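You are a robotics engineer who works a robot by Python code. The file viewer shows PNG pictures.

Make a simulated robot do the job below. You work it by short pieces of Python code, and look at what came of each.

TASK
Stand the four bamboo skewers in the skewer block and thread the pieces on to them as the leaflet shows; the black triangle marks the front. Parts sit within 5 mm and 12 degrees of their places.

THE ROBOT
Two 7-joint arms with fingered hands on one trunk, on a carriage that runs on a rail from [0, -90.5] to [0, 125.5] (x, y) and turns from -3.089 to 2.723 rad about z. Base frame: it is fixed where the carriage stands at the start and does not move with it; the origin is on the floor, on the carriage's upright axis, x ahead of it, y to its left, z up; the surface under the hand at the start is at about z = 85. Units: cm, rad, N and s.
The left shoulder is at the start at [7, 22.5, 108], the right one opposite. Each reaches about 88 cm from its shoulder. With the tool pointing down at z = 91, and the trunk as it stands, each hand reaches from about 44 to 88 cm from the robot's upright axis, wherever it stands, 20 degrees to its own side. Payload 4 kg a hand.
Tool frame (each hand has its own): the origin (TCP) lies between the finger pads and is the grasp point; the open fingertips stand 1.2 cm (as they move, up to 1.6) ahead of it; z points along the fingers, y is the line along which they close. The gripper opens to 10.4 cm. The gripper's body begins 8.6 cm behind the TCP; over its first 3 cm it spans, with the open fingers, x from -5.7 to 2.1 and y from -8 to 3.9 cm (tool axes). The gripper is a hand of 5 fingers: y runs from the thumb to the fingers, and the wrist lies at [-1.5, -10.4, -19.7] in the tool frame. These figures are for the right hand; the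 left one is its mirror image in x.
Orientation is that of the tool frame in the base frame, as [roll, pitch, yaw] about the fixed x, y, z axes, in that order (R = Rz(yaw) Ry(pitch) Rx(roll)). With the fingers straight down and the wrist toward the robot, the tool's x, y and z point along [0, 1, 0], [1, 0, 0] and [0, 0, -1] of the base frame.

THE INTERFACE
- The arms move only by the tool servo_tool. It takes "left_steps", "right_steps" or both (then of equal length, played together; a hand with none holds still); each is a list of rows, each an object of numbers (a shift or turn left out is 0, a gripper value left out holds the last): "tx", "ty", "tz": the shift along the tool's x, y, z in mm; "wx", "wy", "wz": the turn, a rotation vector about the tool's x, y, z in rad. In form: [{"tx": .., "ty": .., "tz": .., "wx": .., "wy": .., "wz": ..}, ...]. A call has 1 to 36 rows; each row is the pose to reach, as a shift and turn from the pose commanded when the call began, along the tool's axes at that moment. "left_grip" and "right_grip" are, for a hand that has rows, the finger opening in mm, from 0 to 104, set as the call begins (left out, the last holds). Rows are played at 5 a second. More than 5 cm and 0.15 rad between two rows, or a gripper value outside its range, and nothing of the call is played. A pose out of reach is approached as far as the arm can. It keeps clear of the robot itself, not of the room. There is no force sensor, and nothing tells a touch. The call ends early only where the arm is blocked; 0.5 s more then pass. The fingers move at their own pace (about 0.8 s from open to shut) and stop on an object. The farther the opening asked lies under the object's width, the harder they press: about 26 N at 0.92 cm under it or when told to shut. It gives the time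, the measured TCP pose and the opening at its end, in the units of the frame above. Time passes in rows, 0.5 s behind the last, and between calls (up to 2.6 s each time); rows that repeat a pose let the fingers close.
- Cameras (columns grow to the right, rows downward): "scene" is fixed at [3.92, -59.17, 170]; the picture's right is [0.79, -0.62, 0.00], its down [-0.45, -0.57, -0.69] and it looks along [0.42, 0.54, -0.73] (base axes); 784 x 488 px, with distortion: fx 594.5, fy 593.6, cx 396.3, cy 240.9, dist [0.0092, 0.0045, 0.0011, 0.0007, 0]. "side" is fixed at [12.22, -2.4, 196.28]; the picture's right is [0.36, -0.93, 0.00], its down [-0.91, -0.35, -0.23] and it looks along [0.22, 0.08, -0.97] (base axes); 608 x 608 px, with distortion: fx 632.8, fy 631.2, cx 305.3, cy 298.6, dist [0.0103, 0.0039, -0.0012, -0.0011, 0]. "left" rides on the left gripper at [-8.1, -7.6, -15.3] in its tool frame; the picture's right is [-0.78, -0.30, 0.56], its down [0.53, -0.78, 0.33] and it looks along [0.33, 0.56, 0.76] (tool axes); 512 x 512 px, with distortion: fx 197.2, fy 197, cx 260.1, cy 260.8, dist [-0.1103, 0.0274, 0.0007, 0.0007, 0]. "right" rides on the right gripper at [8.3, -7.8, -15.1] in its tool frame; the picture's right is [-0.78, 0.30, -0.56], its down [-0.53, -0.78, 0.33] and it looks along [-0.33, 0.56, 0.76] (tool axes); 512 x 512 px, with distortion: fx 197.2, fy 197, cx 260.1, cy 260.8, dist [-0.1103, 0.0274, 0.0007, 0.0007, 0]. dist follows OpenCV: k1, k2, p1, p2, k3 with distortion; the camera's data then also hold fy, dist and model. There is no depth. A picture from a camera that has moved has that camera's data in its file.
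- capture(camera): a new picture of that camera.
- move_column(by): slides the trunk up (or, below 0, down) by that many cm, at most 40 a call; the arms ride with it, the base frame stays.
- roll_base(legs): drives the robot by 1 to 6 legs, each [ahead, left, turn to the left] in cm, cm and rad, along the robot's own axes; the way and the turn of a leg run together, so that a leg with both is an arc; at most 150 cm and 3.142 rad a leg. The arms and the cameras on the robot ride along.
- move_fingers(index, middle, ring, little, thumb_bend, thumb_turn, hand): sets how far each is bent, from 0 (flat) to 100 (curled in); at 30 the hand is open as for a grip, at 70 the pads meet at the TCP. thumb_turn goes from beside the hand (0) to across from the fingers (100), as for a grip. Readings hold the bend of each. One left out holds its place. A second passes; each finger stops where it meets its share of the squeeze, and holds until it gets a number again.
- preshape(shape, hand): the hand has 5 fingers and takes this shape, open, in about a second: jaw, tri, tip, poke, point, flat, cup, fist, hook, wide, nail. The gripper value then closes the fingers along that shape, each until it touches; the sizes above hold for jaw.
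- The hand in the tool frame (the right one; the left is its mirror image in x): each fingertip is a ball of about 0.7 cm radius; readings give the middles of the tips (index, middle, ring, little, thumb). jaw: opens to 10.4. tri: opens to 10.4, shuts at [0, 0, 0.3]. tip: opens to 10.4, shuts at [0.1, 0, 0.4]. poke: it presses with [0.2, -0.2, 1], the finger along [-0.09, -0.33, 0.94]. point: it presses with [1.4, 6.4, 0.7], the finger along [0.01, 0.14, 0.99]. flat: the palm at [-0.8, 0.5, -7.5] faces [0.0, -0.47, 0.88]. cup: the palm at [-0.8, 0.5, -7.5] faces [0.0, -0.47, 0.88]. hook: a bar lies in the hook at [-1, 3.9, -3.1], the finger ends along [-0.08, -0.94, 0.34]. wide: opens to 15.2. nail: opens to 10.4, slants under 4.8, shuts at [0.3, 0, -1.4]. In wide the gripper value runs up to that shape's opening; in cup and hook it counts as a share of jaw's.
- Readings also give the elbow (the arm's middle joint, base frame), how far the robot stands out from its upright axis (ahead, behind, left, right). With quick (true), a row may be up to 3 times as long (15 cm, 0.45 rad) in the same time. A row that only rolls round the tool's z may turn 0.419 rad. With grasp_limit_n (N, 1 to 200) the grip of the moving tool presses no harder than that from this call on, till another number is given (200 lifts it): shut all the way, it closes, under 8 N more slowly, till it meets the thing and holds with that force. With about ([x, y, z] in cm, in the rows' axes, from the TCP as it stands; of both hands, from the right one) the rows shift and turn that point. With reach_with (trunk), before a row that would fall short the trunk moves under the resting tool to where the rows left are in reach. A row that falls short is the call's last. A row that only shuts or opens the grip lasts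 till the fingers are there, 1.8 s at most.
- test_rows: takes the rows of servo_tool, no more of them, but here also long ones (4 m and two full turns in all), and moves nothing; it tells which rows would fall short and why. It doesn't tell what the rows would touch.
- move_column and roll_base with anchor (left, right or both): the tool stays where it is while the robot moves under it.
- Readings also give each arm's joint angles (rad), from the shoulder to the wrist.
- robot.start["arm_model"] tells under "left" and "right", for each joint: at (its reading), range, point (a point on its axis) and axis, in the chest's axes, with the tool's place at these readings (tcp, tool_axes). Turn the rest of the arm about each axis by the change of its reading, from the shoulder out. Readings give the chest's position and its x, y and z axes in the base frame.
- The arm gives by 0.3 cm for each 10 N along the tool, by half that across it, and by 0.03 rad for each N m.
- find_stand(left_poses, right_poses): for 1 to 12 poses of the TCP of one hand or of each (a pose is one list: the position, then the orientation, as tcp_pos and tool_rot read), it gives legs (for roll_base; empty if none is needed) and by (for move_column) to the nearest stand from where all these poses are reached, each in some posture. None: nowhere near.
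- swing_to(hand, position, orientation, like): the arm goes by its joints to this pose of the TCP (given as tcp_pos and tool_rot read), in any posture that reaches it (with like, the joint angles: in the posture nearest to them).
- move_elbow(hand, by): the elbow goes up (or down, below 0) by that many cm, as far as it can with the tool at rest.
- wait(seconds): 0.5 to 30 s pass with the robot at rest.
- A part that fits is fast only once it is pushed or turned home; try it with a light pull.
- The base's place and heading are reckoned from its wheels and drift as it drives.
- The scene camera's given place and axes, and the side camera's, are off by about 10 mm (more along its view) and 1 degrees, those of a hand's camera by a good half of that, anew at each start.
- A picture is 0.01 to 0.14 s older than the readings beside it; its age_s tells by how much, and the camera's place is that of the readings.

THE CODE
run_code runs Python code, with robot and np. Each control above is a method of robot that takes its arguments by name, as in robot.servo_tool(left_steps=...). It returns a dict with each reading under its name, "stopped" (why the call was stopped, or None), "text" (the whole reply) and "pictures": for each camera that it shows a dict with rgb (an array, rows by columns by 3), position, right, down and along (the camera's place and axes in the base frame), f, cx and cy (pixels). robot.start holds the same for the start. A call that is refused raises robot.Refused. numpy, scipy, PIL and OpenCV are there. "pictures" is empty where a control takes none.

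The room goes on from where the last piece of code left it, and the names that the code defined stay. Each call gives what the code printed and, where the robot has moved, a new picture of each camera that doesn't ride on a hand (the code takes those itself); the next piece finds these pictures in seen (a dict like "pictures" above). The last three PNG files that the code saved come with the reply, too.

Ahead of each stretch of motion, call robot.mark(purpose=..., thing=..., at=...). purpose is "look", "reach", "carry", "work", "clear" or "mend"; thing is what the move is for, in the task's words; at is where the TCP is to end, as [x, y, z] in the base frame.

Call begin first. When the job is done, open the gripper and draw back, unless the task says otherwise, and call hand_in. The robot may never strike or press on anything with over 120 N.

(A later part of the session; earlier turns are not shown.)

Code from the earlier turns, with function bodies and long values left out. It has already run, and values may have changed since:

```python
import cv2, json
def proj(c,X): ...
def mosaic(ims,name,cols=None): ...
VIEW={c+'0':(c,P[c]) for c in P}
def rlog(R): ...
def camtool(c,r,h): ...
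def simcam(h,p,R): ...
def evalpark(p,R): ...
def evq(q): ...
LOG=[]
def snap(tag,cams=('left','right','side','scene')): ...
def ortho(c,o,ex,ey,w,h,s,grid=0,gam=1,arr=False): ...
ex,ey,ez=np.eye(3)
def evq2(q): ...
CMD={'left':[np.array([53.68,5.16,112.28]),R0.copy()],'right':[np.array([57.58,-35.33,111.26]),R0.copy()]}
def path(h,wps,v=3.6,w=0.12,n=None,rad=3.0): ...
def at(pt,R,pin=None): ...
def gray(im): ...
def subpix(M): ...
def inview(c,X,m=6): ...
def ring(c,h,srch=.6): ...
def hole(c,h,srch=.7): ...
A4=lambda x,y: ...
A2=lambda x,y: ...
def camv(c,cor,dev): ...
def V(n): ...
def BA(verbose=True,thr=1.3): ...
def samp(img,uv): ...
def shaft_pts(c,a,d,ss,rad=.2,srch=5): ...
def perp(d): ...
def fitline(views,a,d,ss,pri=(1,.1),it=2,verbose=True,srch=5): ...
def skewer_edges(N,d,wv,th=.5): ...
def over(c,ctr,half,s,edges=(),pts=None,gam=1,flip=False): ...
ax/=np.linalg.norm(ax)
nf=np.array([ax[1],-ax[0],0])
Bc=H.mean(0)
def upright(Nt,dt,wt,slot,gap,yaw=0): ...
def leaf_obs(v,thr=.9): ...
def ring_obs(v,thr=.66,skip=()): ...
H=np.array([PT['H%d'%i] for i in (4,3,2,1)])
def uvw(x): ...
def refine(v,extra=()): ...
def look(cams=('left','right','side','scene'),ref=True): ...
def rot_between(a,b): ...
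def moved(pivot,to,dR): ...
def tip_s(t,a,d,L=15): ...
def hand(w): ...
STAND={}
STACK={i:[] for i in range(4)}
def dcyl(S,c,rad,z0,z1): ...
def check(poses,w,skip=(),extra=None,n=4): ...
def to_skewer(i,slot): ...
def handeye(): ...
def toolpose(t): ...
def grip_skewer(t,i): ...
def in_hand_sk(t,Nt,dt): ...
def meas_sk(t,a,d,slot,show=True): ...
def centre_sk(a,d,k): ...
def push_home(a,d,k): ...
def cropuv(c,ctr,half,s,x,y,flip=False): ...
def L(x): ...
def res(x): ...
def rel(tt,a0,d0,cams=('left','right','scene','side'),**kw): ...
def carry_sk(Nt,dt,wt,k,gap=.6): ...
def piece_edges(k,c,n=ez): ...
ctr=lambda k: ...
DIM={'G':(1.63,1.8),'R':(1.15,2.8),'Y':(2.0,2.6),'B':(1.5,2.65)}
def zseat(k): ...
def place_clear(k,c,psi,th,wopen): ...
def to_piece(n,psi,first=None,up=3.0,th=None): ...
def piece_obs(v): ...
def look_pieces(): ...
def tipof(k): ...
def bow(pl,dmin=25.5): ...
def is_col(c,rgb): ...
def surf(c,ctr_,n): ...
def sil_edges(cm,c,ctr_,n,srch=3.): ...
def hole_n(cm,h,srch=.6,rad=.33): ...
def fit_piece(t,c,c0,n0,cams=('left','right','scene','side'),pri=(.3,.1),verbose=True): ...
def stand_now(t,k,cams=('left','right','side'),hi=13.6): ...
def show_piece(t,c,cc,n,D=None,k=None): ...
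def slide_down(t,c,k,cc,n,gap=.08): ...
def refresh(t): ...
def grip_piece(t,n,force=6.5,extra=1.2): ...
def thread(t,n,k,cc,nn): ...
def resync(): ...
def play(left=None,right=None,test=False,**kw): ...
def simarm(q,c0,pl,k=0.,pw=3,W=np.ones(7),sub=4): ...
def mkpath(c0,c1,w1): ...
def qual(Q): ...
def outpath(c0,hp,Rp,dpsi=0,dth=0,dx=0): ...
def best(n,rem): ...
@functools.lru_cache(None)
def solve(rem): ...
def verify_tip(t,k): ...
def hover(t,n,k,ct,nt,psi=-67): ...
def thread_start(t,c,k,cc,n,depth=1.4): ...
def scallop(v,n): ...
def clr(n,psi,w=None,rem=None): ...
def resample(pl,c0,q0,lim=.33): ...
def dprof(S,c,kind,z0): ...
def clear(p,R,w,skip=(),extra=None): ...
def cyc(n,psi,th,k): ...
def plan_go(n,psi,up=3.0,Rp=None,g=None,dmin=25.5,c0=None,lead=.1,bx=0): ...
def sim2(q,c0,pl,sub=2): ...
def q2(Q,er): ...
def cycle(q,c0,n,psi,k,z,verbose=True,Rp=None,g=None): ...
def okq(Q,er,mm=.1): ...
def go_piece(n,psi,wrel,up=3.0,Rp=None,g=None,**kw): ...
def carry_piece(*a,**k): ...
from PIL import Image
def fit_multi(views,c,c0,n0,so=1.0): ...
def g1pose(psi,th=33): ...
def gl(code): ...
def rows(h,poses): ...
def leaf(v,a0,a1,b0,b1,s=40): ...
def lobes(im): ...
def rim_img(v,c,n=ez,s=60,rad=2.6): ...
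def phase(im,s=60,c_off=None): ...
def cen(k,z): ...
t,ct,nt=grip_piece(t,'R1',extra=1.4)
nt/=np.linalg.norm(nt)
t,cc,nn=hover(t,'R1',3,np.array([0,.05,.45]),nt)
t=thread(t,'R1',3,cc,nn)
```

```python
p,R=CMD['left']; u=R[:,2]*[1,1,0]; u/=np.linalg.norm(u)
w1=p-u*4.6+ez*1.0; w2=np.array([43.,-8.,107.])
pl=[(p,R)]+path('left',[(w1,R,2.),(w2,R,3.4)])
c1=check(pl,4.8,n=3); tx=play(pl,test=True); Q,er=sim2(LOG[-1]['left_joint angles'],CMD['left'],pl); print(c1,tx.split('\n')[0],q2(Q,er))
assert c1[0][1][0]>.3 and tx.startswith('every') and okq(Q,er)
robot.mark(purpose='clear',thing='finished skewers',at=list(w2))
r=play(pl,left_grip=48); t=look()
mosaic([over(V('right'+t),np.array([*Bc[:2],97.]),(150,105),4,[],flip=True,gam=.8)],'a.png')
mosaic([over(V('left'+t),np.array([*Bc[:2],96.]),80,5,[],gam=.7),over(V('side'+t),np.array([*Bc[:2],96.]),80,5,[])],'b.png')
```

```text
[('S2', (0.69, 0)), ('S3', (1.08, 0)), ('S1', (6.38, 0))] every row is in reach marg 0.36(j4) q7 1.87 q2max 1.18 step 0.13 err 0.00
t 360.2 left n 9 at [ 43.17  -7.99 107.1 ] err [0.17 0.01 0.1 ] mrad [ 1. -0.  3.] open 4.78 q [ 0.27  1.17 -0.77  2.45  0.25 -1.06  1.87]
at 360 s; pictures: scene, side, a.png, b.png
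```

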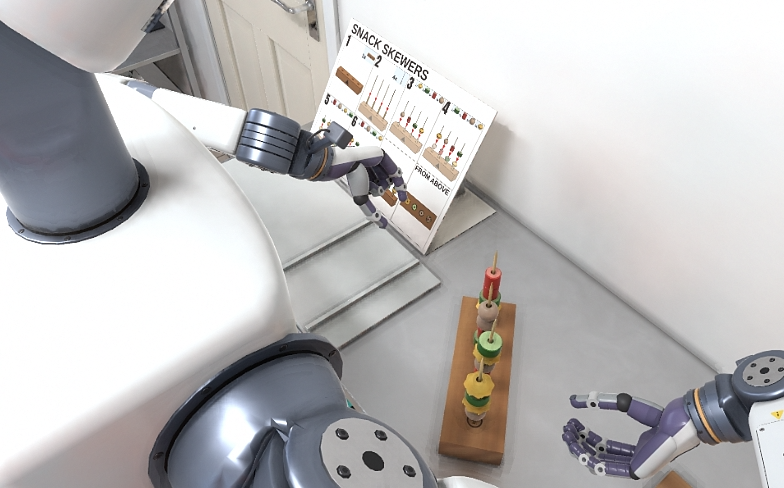

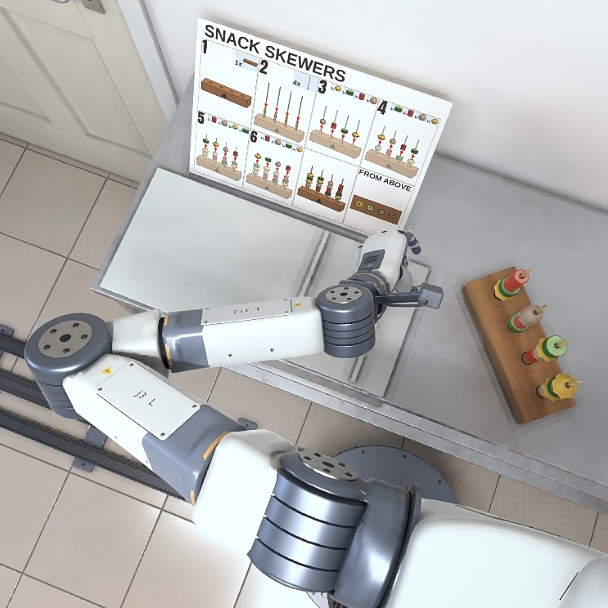

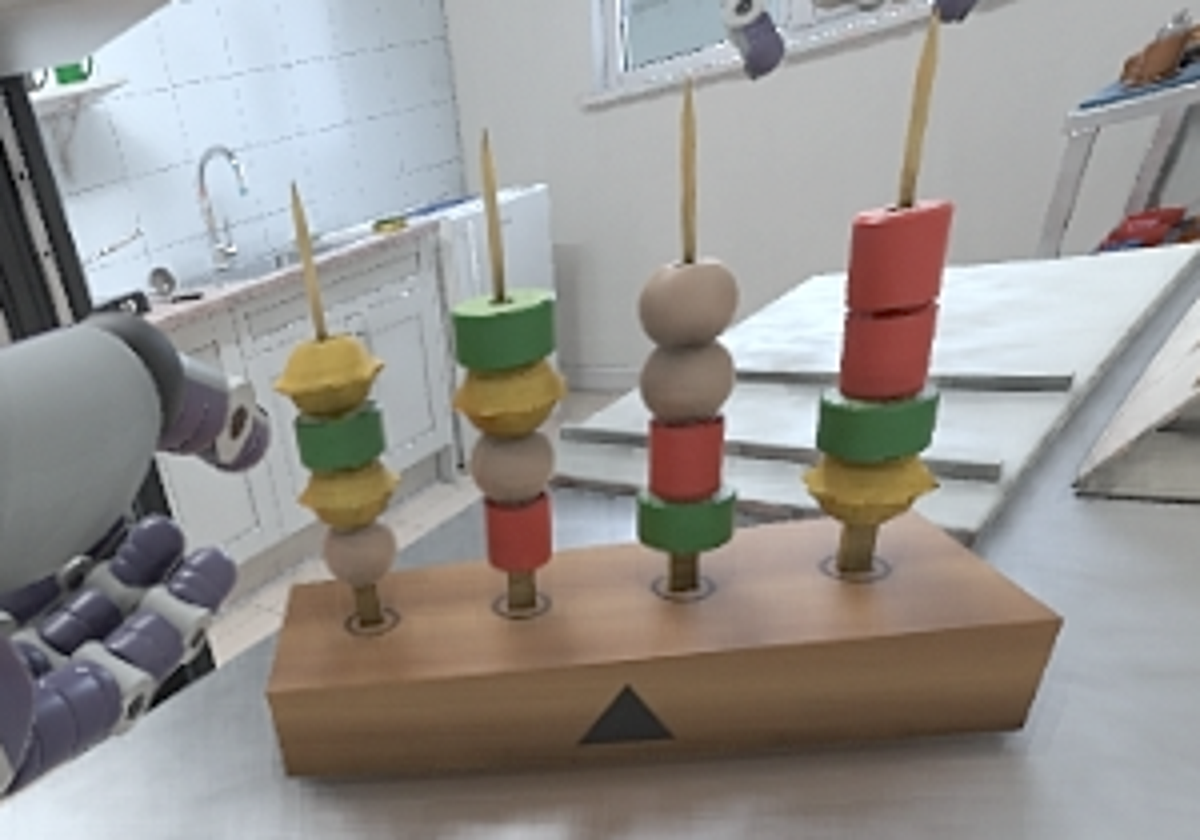

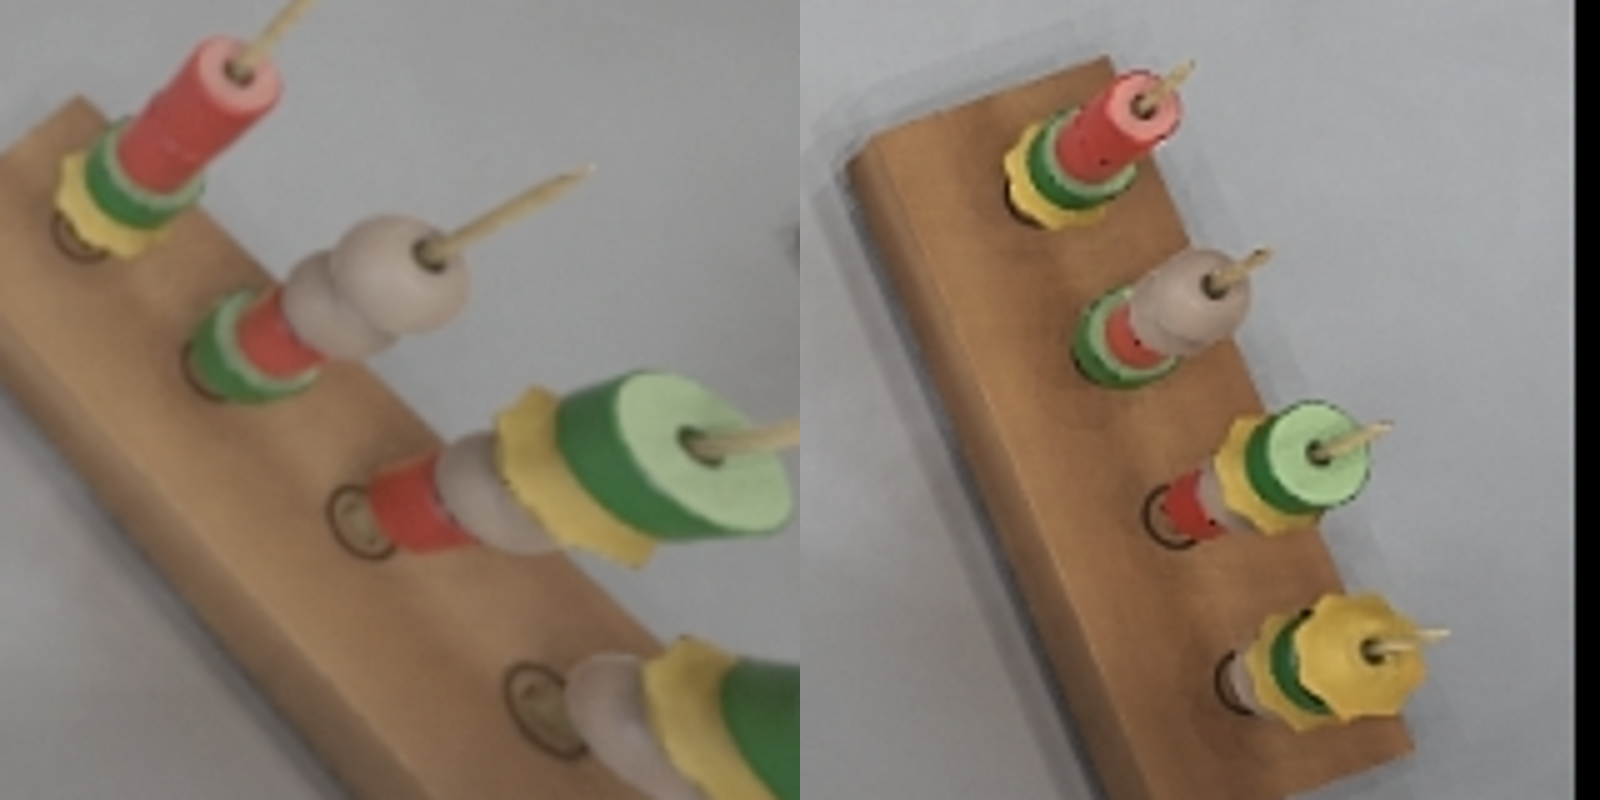

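```python
RES={}; EE=[]
for k in range(4):
    a,d=stand_now(t,k,('right','side')); STAND[k]=(a,d); print('skewer',k,'lean',np.degrees(uvw(d)[:2]),'tip off',uvw(tipof(k)-H[k])[:2]); z=91.78
    for n in STACK[k]:
        hh=DIM[n[0]][1]/2; c0=cen(k,z+hh)
        cc,nn,D=fit_piece(t,n[0],c0,d,pri=(.2,.03),verbose=False); nom=np.array([*H[k][:2],z+hh]); RES[n]=(cc,nn)
        print('  ',n,'off (front,along,up)',uvw(cc-nom),'|%.2f|'%np.linalg.norm(cc-nom),'tilt %.1f'%np.degrees(np.arccos(nn[2])),[(v,len(e or []),h_ is not None) for v,_,e,h_ in D]); z+=2*hh
        E=piece_edges(n[0],cc,nn); EE+=[E[0],E[-2]]
mosaic([over(V('right'+t),np.array([*H[3][:2],98.]),(30,50),9,[],flip=True,gam=.8),over(V('right'+t),np.array([*Bc[:2],97.]),(95,75),6,EE,flip=True,gam=.8)],'a.png')
mosaic([over(V('scene'+t),np.array([*Bc[:2],97.]),(40,100),5,[]),over(V('scene'+t),np.array([*Bc[:2],97.]),(40,100),5,EE)],'b.png')
```

```text
skewer 0 lean [-1.35  0.09] tip off [-0.37 -0.  ]
   B1 off (front,along,up) [-0.1  -0.02  0.01] |0.10| tilt 1.5 [('left', 35, False), ('right', 23, False), ('scene', 18, False), ('side', 0, False)]
   Y1 off (front,along,up) [-0.14 -0.07 -0.04] |0.17| tilt 2.5 [('left', 43, False), ('right', 32, False), ('scene', 16, False), ('side', 0, False)]
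   G1 off (front,along,up) [-0.37 -0.   -0.22] |0.43| tilt 16.2 [('left', 0, False), ('right', 41, False), ('scene', 19, False), ('side', 0, False)]
   Y3 off (front,along,up) [-0.44 -0.05 -0.05] |0.44| tilt 1.9 [('left', 0, False), ('right', 44, False), ('scene', 26, False), ('side', 0, True)]
skewer 1 lean [ 2.39 -0.08] tip off [0.69 0.  ]
   R4 off (front,along,up) [0.18 0.04 0.12] |0.22| tilt 0.7 [('left', 11, False), ('right', 37, False), ('scene', 6, False), ('side', 0, False)]
   B4 off (front,along,up) [ 0.24 -0.03  0.08] |0.26| tilt 2.6 [('left', 27, False), ('right', 28, False), ('scene', 23, False), ('side', 0, False)]
   Y2 off (front,along,up) [ 0.37  0.02 -0.09] |0.38| tilt 2.6 [('left', 33, False), ('right', 36, False), ('scene', 13, False), ('side', 0, False)]
   G3 off (front,along,up) [ 0.4   0.04 -0.01] |0.40| tilt 2.7 [('left', 70, True), ('right', 45, False), ('scene', 39, False), ('side', 0, True)]
skewer 2 lean [-1.35 -0.  ] tip off [-0.42 -0.05]
   G2 off (front,along,up) [-0.05 -0.07 -0.27] |0.28| tilt 23.2 [('left', 20, False), ('right', 33, False), ('scene', 13, False), ('side', 0, False)]
   R3 off (front,along,up) [-0.25 -0.03  0.28] |0.38| tilt 5.9 [('left', 10, False), ('right', 43, False), ('scene', 8, False), ('side', 0, False)]
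   B2 off (front,along,up) [-0.32 -0.07  0.11] |0.35| tilt 7.3 [('left', 25, False), ('right', 39, False), ('scene', 33, False), ('side', 0, False)]
   B3 off (front,along,up) [-0.32 -0.07 -0.13] |0.35| tilt 2.9 [('left', 37, False), ('right', 45, False), ('scene', 38, True), ('side', 0, True)]
skewer 3 lean [-1.2  -0.01] tip off [-0.36 -0.04]
   Y4 off (front,along,up) [-0.4   0.13 -0.13] |0.44| tilt 2.0 [('left', 7, False), ('right', 33, False), ('scene', 6, False), ('side', 0, False)]
   G4 off (front,along,up) [-0.13 -0.07  0.18] |0.23| tilt 1.2 [('left', 22, False), ('right', 33, False), ('scene', 12, False), ('side', 0, False)]
   R2 off (front,along,up) [-0.22 -0.01  0.21] |0.30| tilt 1.1 [('left', 24, False), ('right', 44, False), ('scene', 26, False), ('side', 0, False)]
   R1 off (front,along,up) [-0.26 -0.07 -0.01] |0.27| tilt 0.7 [('left', 36, True), ('right', 48, False), ('scene', 30, True), ('side', 0, False)]
at 360 s; pictures: a.png, b.png
```

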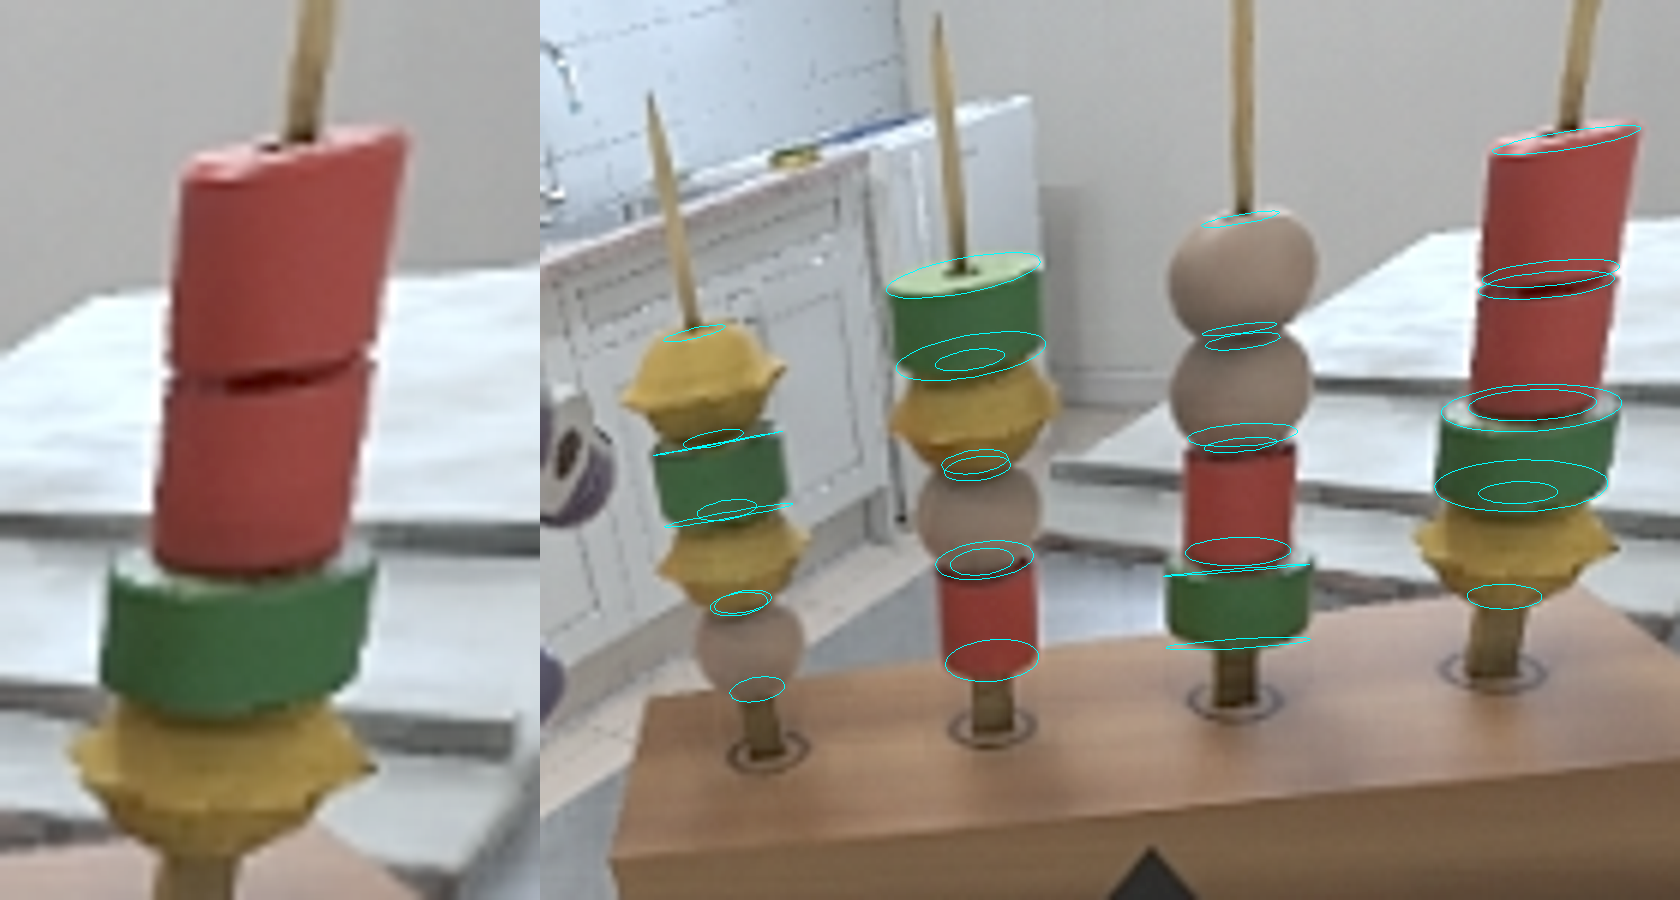

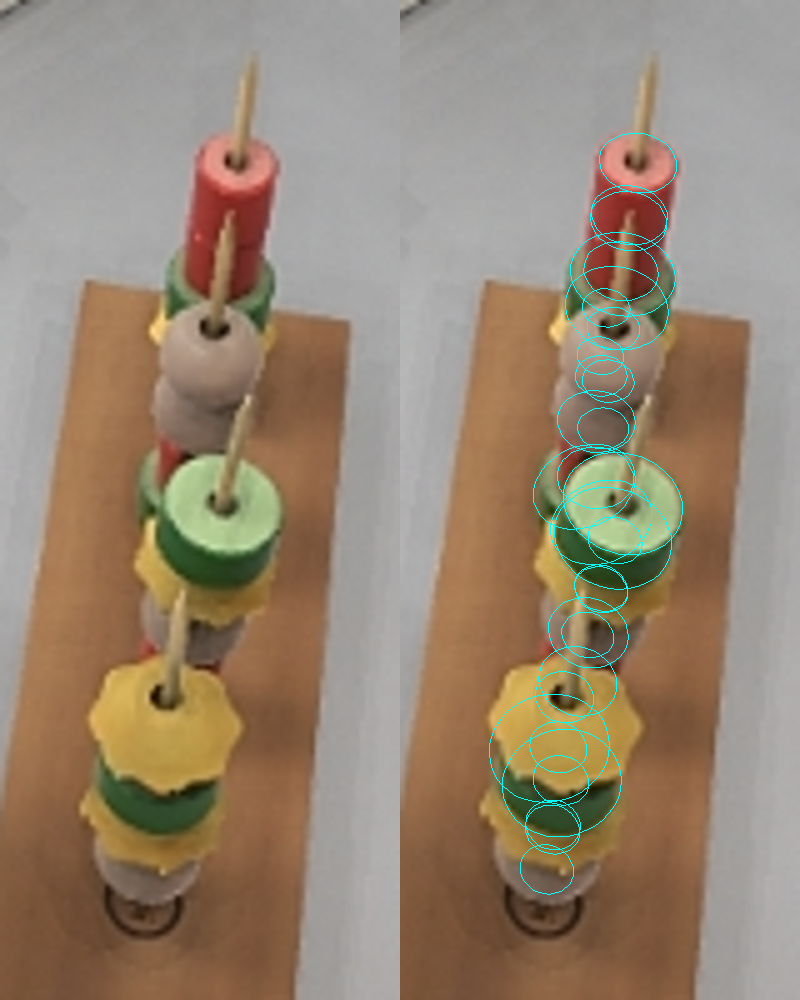

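```python
AV={}
for v in ('scene','side','left','right'):
    acc=[np.asarray(robot.capture(camera=v)['pictures'][v]['rgb'],float) for _ in range(5)]
    cm=dict(V(v+t)); cm['rgb']=np.clip(np.mean(acc,0),0,255).astype(np.uint8); AV[v]=cm
def grid(cm,c,e1,e2,w,h,s):
    A,B=np.meshgrid(np.arange(-w,w,1/s),np.arange(h,-h,-1/s)); u=proj(cm,c+A.reshape(-1,1)*e1+B.reshape(-1,1)*e2).reshape(*A.shape,2).astype(np.float32)
    return cv2.remap(np.ascontiguousarray(cm['rgb']),u[...,0],u[...,1],cv2.INTER_CUBIC)
tops={k:91.78+sum(DIM[n[0]][1] for n in STACK[k]) for k in range(4)}; print(tops)
tiles=[]
for v in ('side','scene'):
    row_=[]
    for k in range(4):
        im=grid(AV[v],np.array([*H[k][:2],tops[k]]),nf,ax,2.2,2.2,75).copy(); c_=im.shape[0]//2
        cv2.line(im,(c_,0),(c_,2*c_),(0,255,255),1); cv2.line(im,(0,c_),(2*c_,c_),(0,255,255),1); cv2.circle(im,(c_,c_),int(.5*75),(0,0,255),1); row_.append(im)
    tiles.append(np.hstack(row_))
row_=[]
for k in range(4):
    im=grid(AV['side'],np.array([*H[k][:2],89.78]),nf,ax,2.2,2.2,75).copy(); cv2.circle(im,(c_,c_),int(1.0*75),(0,255,255),1); row_.append(im)
tiles.append(np.hstack(row_))
Image.fromarray(np.vstack(tiles)).save('a.png')
```

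```text
{0: 101.38, 1: 101.58, 2: 101.58, 3: 101.78}
at 360 s; pictures: a.png
```

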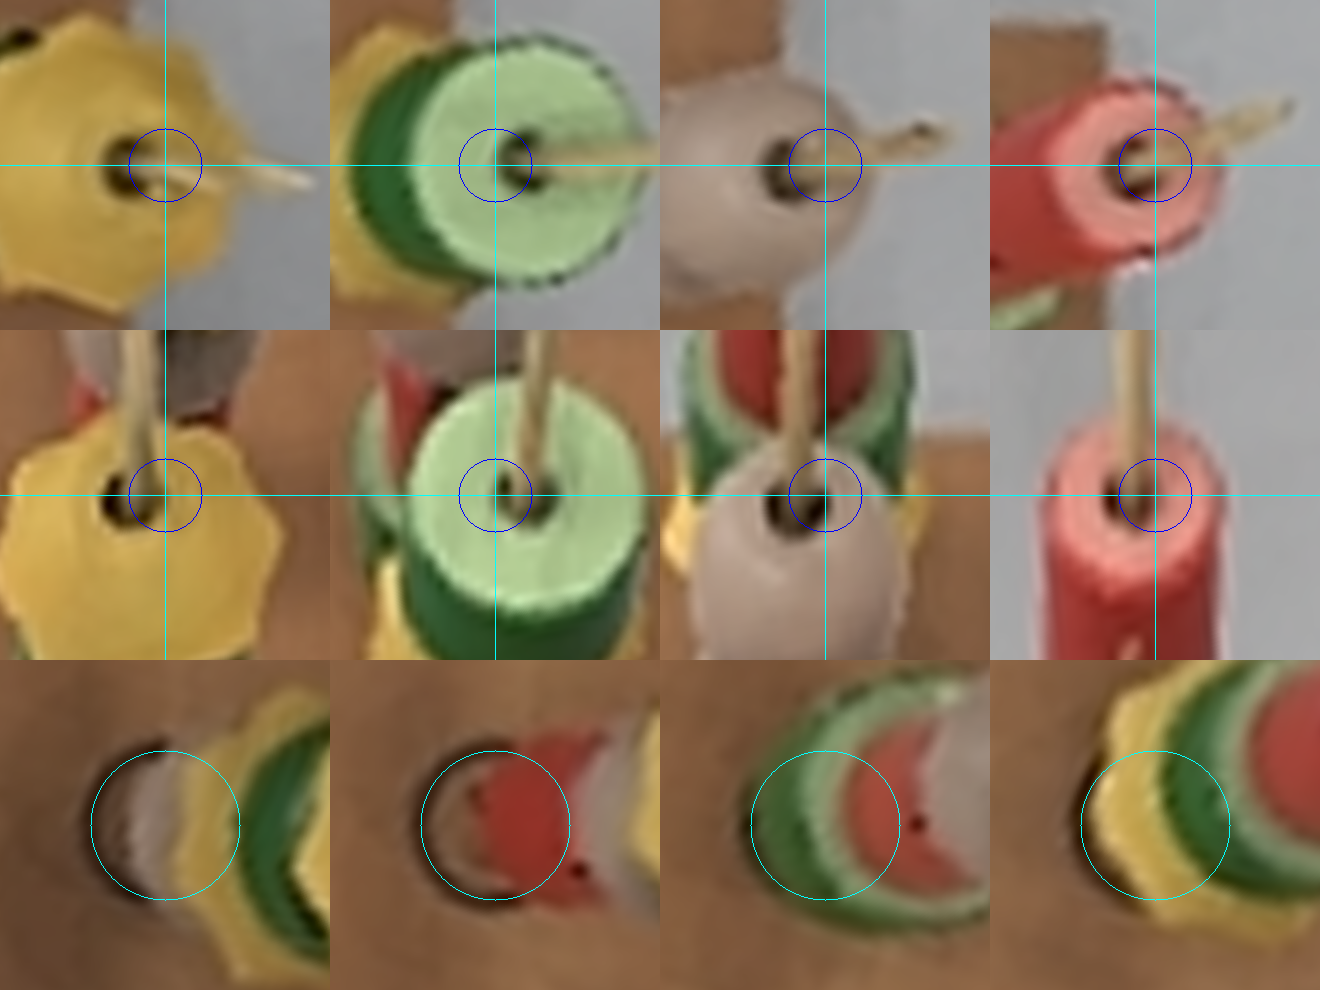

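```python
tiles=[]
for k in range(4):
    im=grid(AV['scene'],np.array([*H[k][:2],96.]),nf,ez,2.9,8,60).copy(); z=91.78; cx_=int(2.9*60)
    for n in STACK[k]:
        r_,h_=DIM[n[0]]; y_=int((104-(z+h_/2))*60)
        for s_ in (-1,1): cv2.line(im,(int(cx_+s_*r_*60),y_-25),(int(cx_+s_*r_*60),y_+25),(0,255,255),1)
        z+=h_
    cv2.line(im,(cx_,0),(cx_,im.shape[0]),(0,255,255),1); tiles.append(im)
Image.fromarray(np.hstack(tiles)).save('a.png')
# every earlier side/scene view of the bare skewers: tip offsets
for tt in (55,60,65,70,75,80,85,90,95,100,105,110,115,120,125,130):
    try:
        o=[]
        for k in range(4):
            a,d,_=fitline([V('side%d'%tt),V('right%d'%tt)] if 'right%d'%tt in VIEW else [V('side%d'%tt)],*STAND[k],np.arange(10.5,14,.25),pri=(.04,.03),verbose=False,srch=4); o.append(uvw(a+d*(104-a[2])/d[2]-H[k])[0])
        print(tt,np.round(o,2))
    except Exception as e: print(tt,type(e))
```

```text
55 [-0.3   0.57 -0.34 -0.4 ]
60 [-0.04  0.24 -0.37 -0.38]
65 [-0.16  0.13 -0.39 -0.4 ]
70 [-0.17  0.09 -0.37 -0.39]
75 [-0.33  0.08 -0.42 -0.39]
80 [-0.34  0.1  -0.37 -0.39]
85 [-0.36  0.08 -0.37 -0.4 ]
90 [-0.61  0.34 -0.3  -0.33]
95 [-0.51  0.18 -0.34 -0.39]
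100 [-0.45  0.37 -0.36 -0.39]
105 [-0.49  0.45 -0.19 -0.39]
110 [-0.47  0.52 -0.28 -0.32]
115 [-0.2   0.43 -0.32 -0.38]
120 [-0.29  0.59 -0.35 -0.38]
125 [-0.29  0.59 -0.3  -0.37]
130 [-0.25  0.61 -0.35 -0.3 ]
at 360 s; pictures: a.png
```

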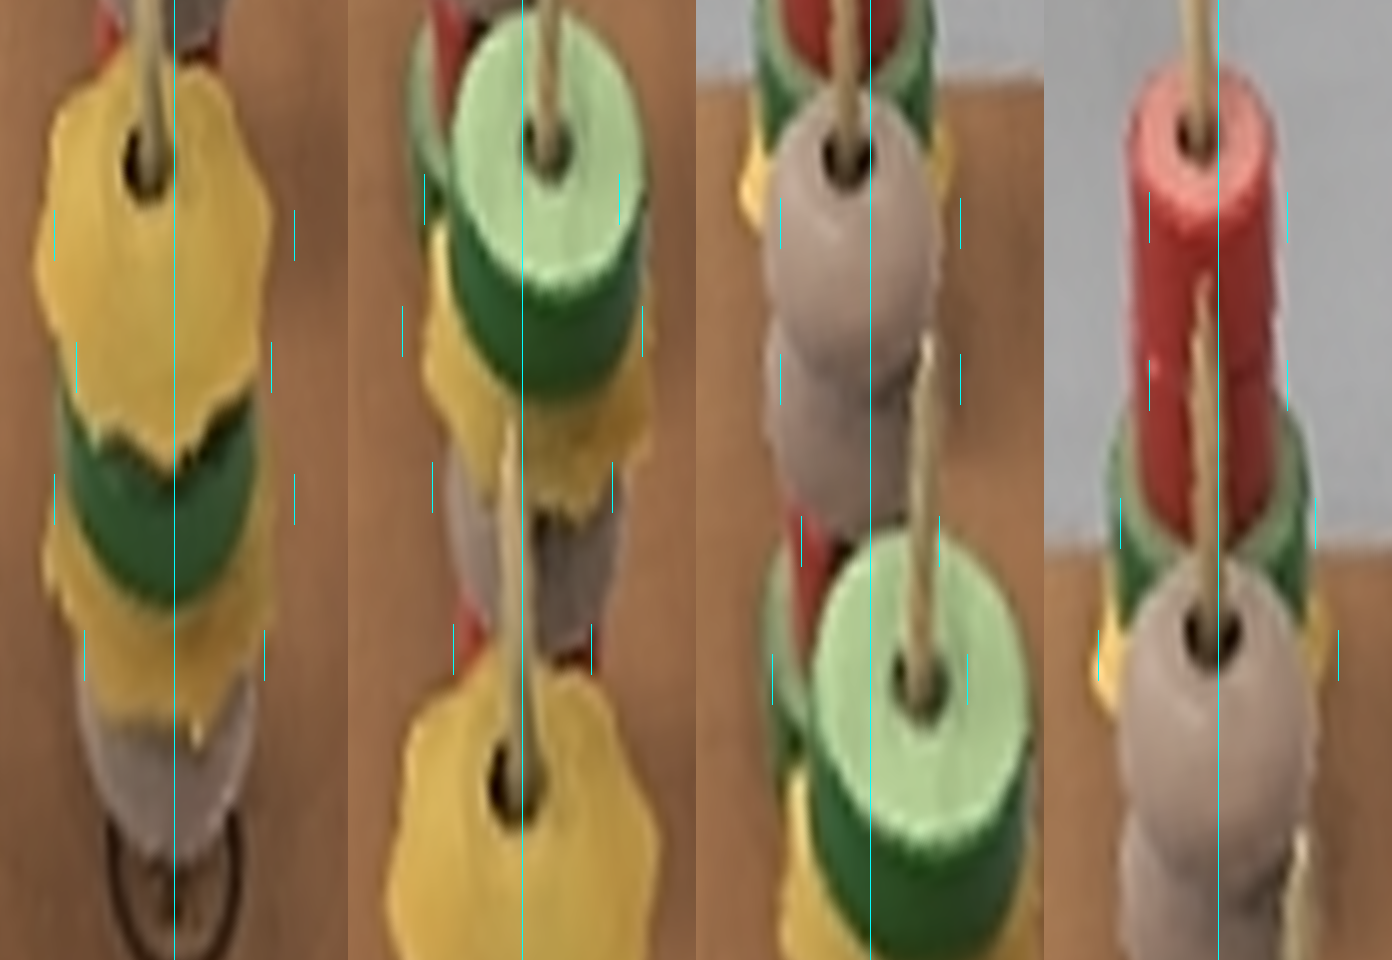

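```python
p,R=CMD['right']; w=p+np.array([0,-5.,7.])
pl=path('right',[(w,R,2.6)]); tx=robot.test_rows(right_steps=rows('right',pl))['text']; print(len(pl),tx.split('\n')[0]); assert 'every row' in tx
robot.mark(purpose='clear',thing='finished skewers',at=list(w))
r=robot.servo_tool(right_steps=rows('right',pl),right_grip=80); print(r['stopped'],r['right_tcp_pos'],r['right_opening'],r['left_tcp_pos'],r['left_opening'])
t0=t; t=look(ref=False)
a_,b_=V('side'+t0)['rgb'].astype(float),V('side'+t)['rgb'].astype(float); print('change over the block',np.abs(a_-b_)[260:430,460:590].mean())
mosaic([over(V('right'+t),np.array([*Bc[:2],97.]),(120,90),5,[],flip=True,gam=.8)],'a.png')
```

```text
5 every row is in reach
None [42.49, -51.6, 107.61] 7.91 [43.14, -7.99, 107.12] 4.78
change over the block 1.4434087481146305
at 362 s; pictures: scene, side, a.png
```

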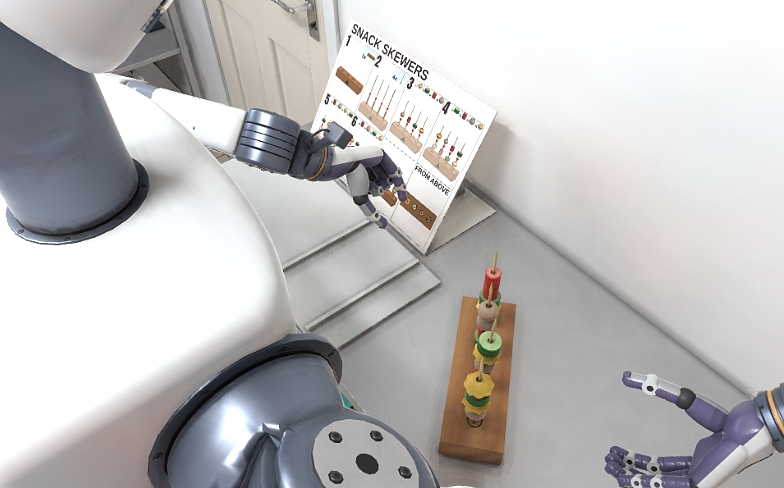

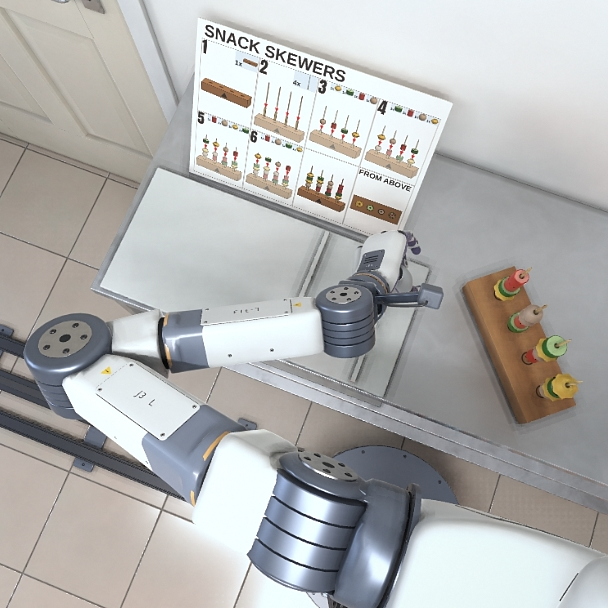

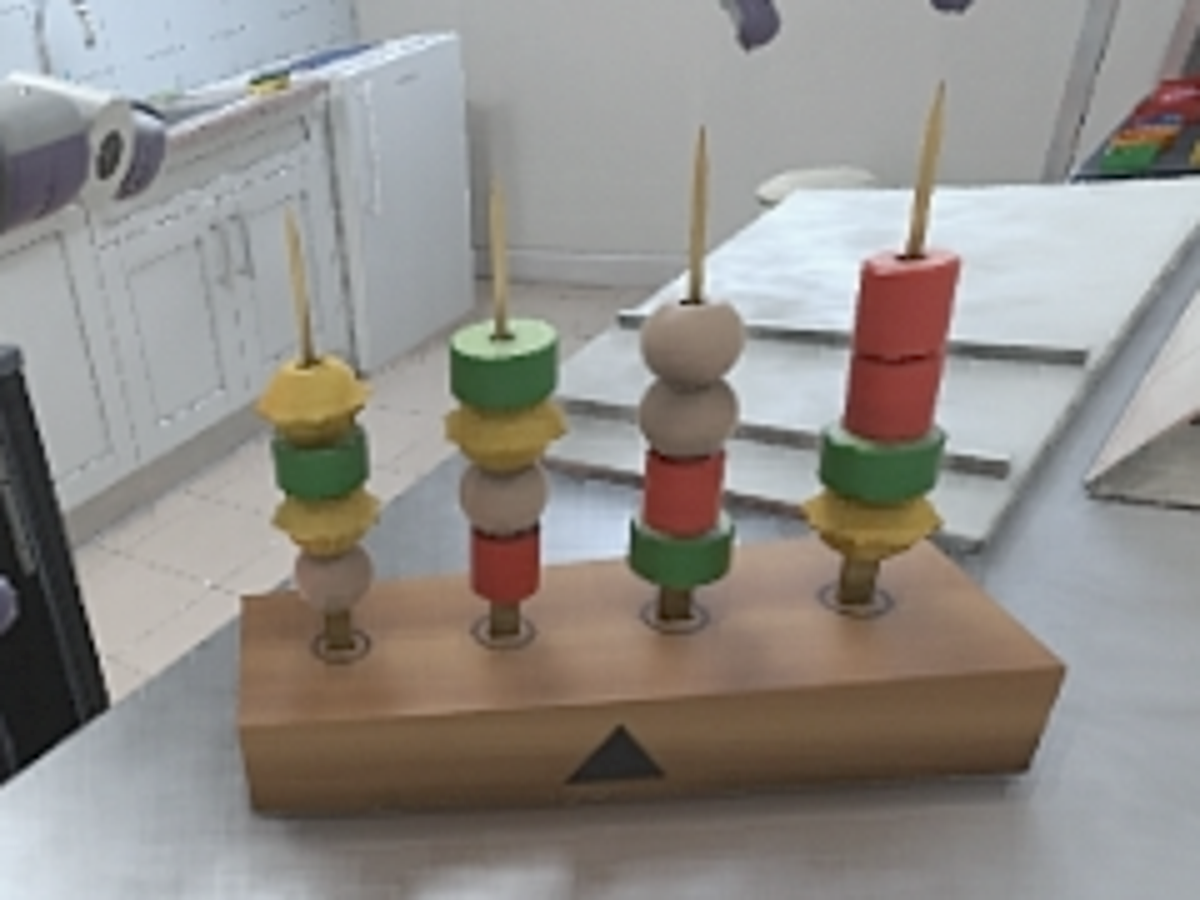

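Request:
hand_in()

```text
Handed in.
```

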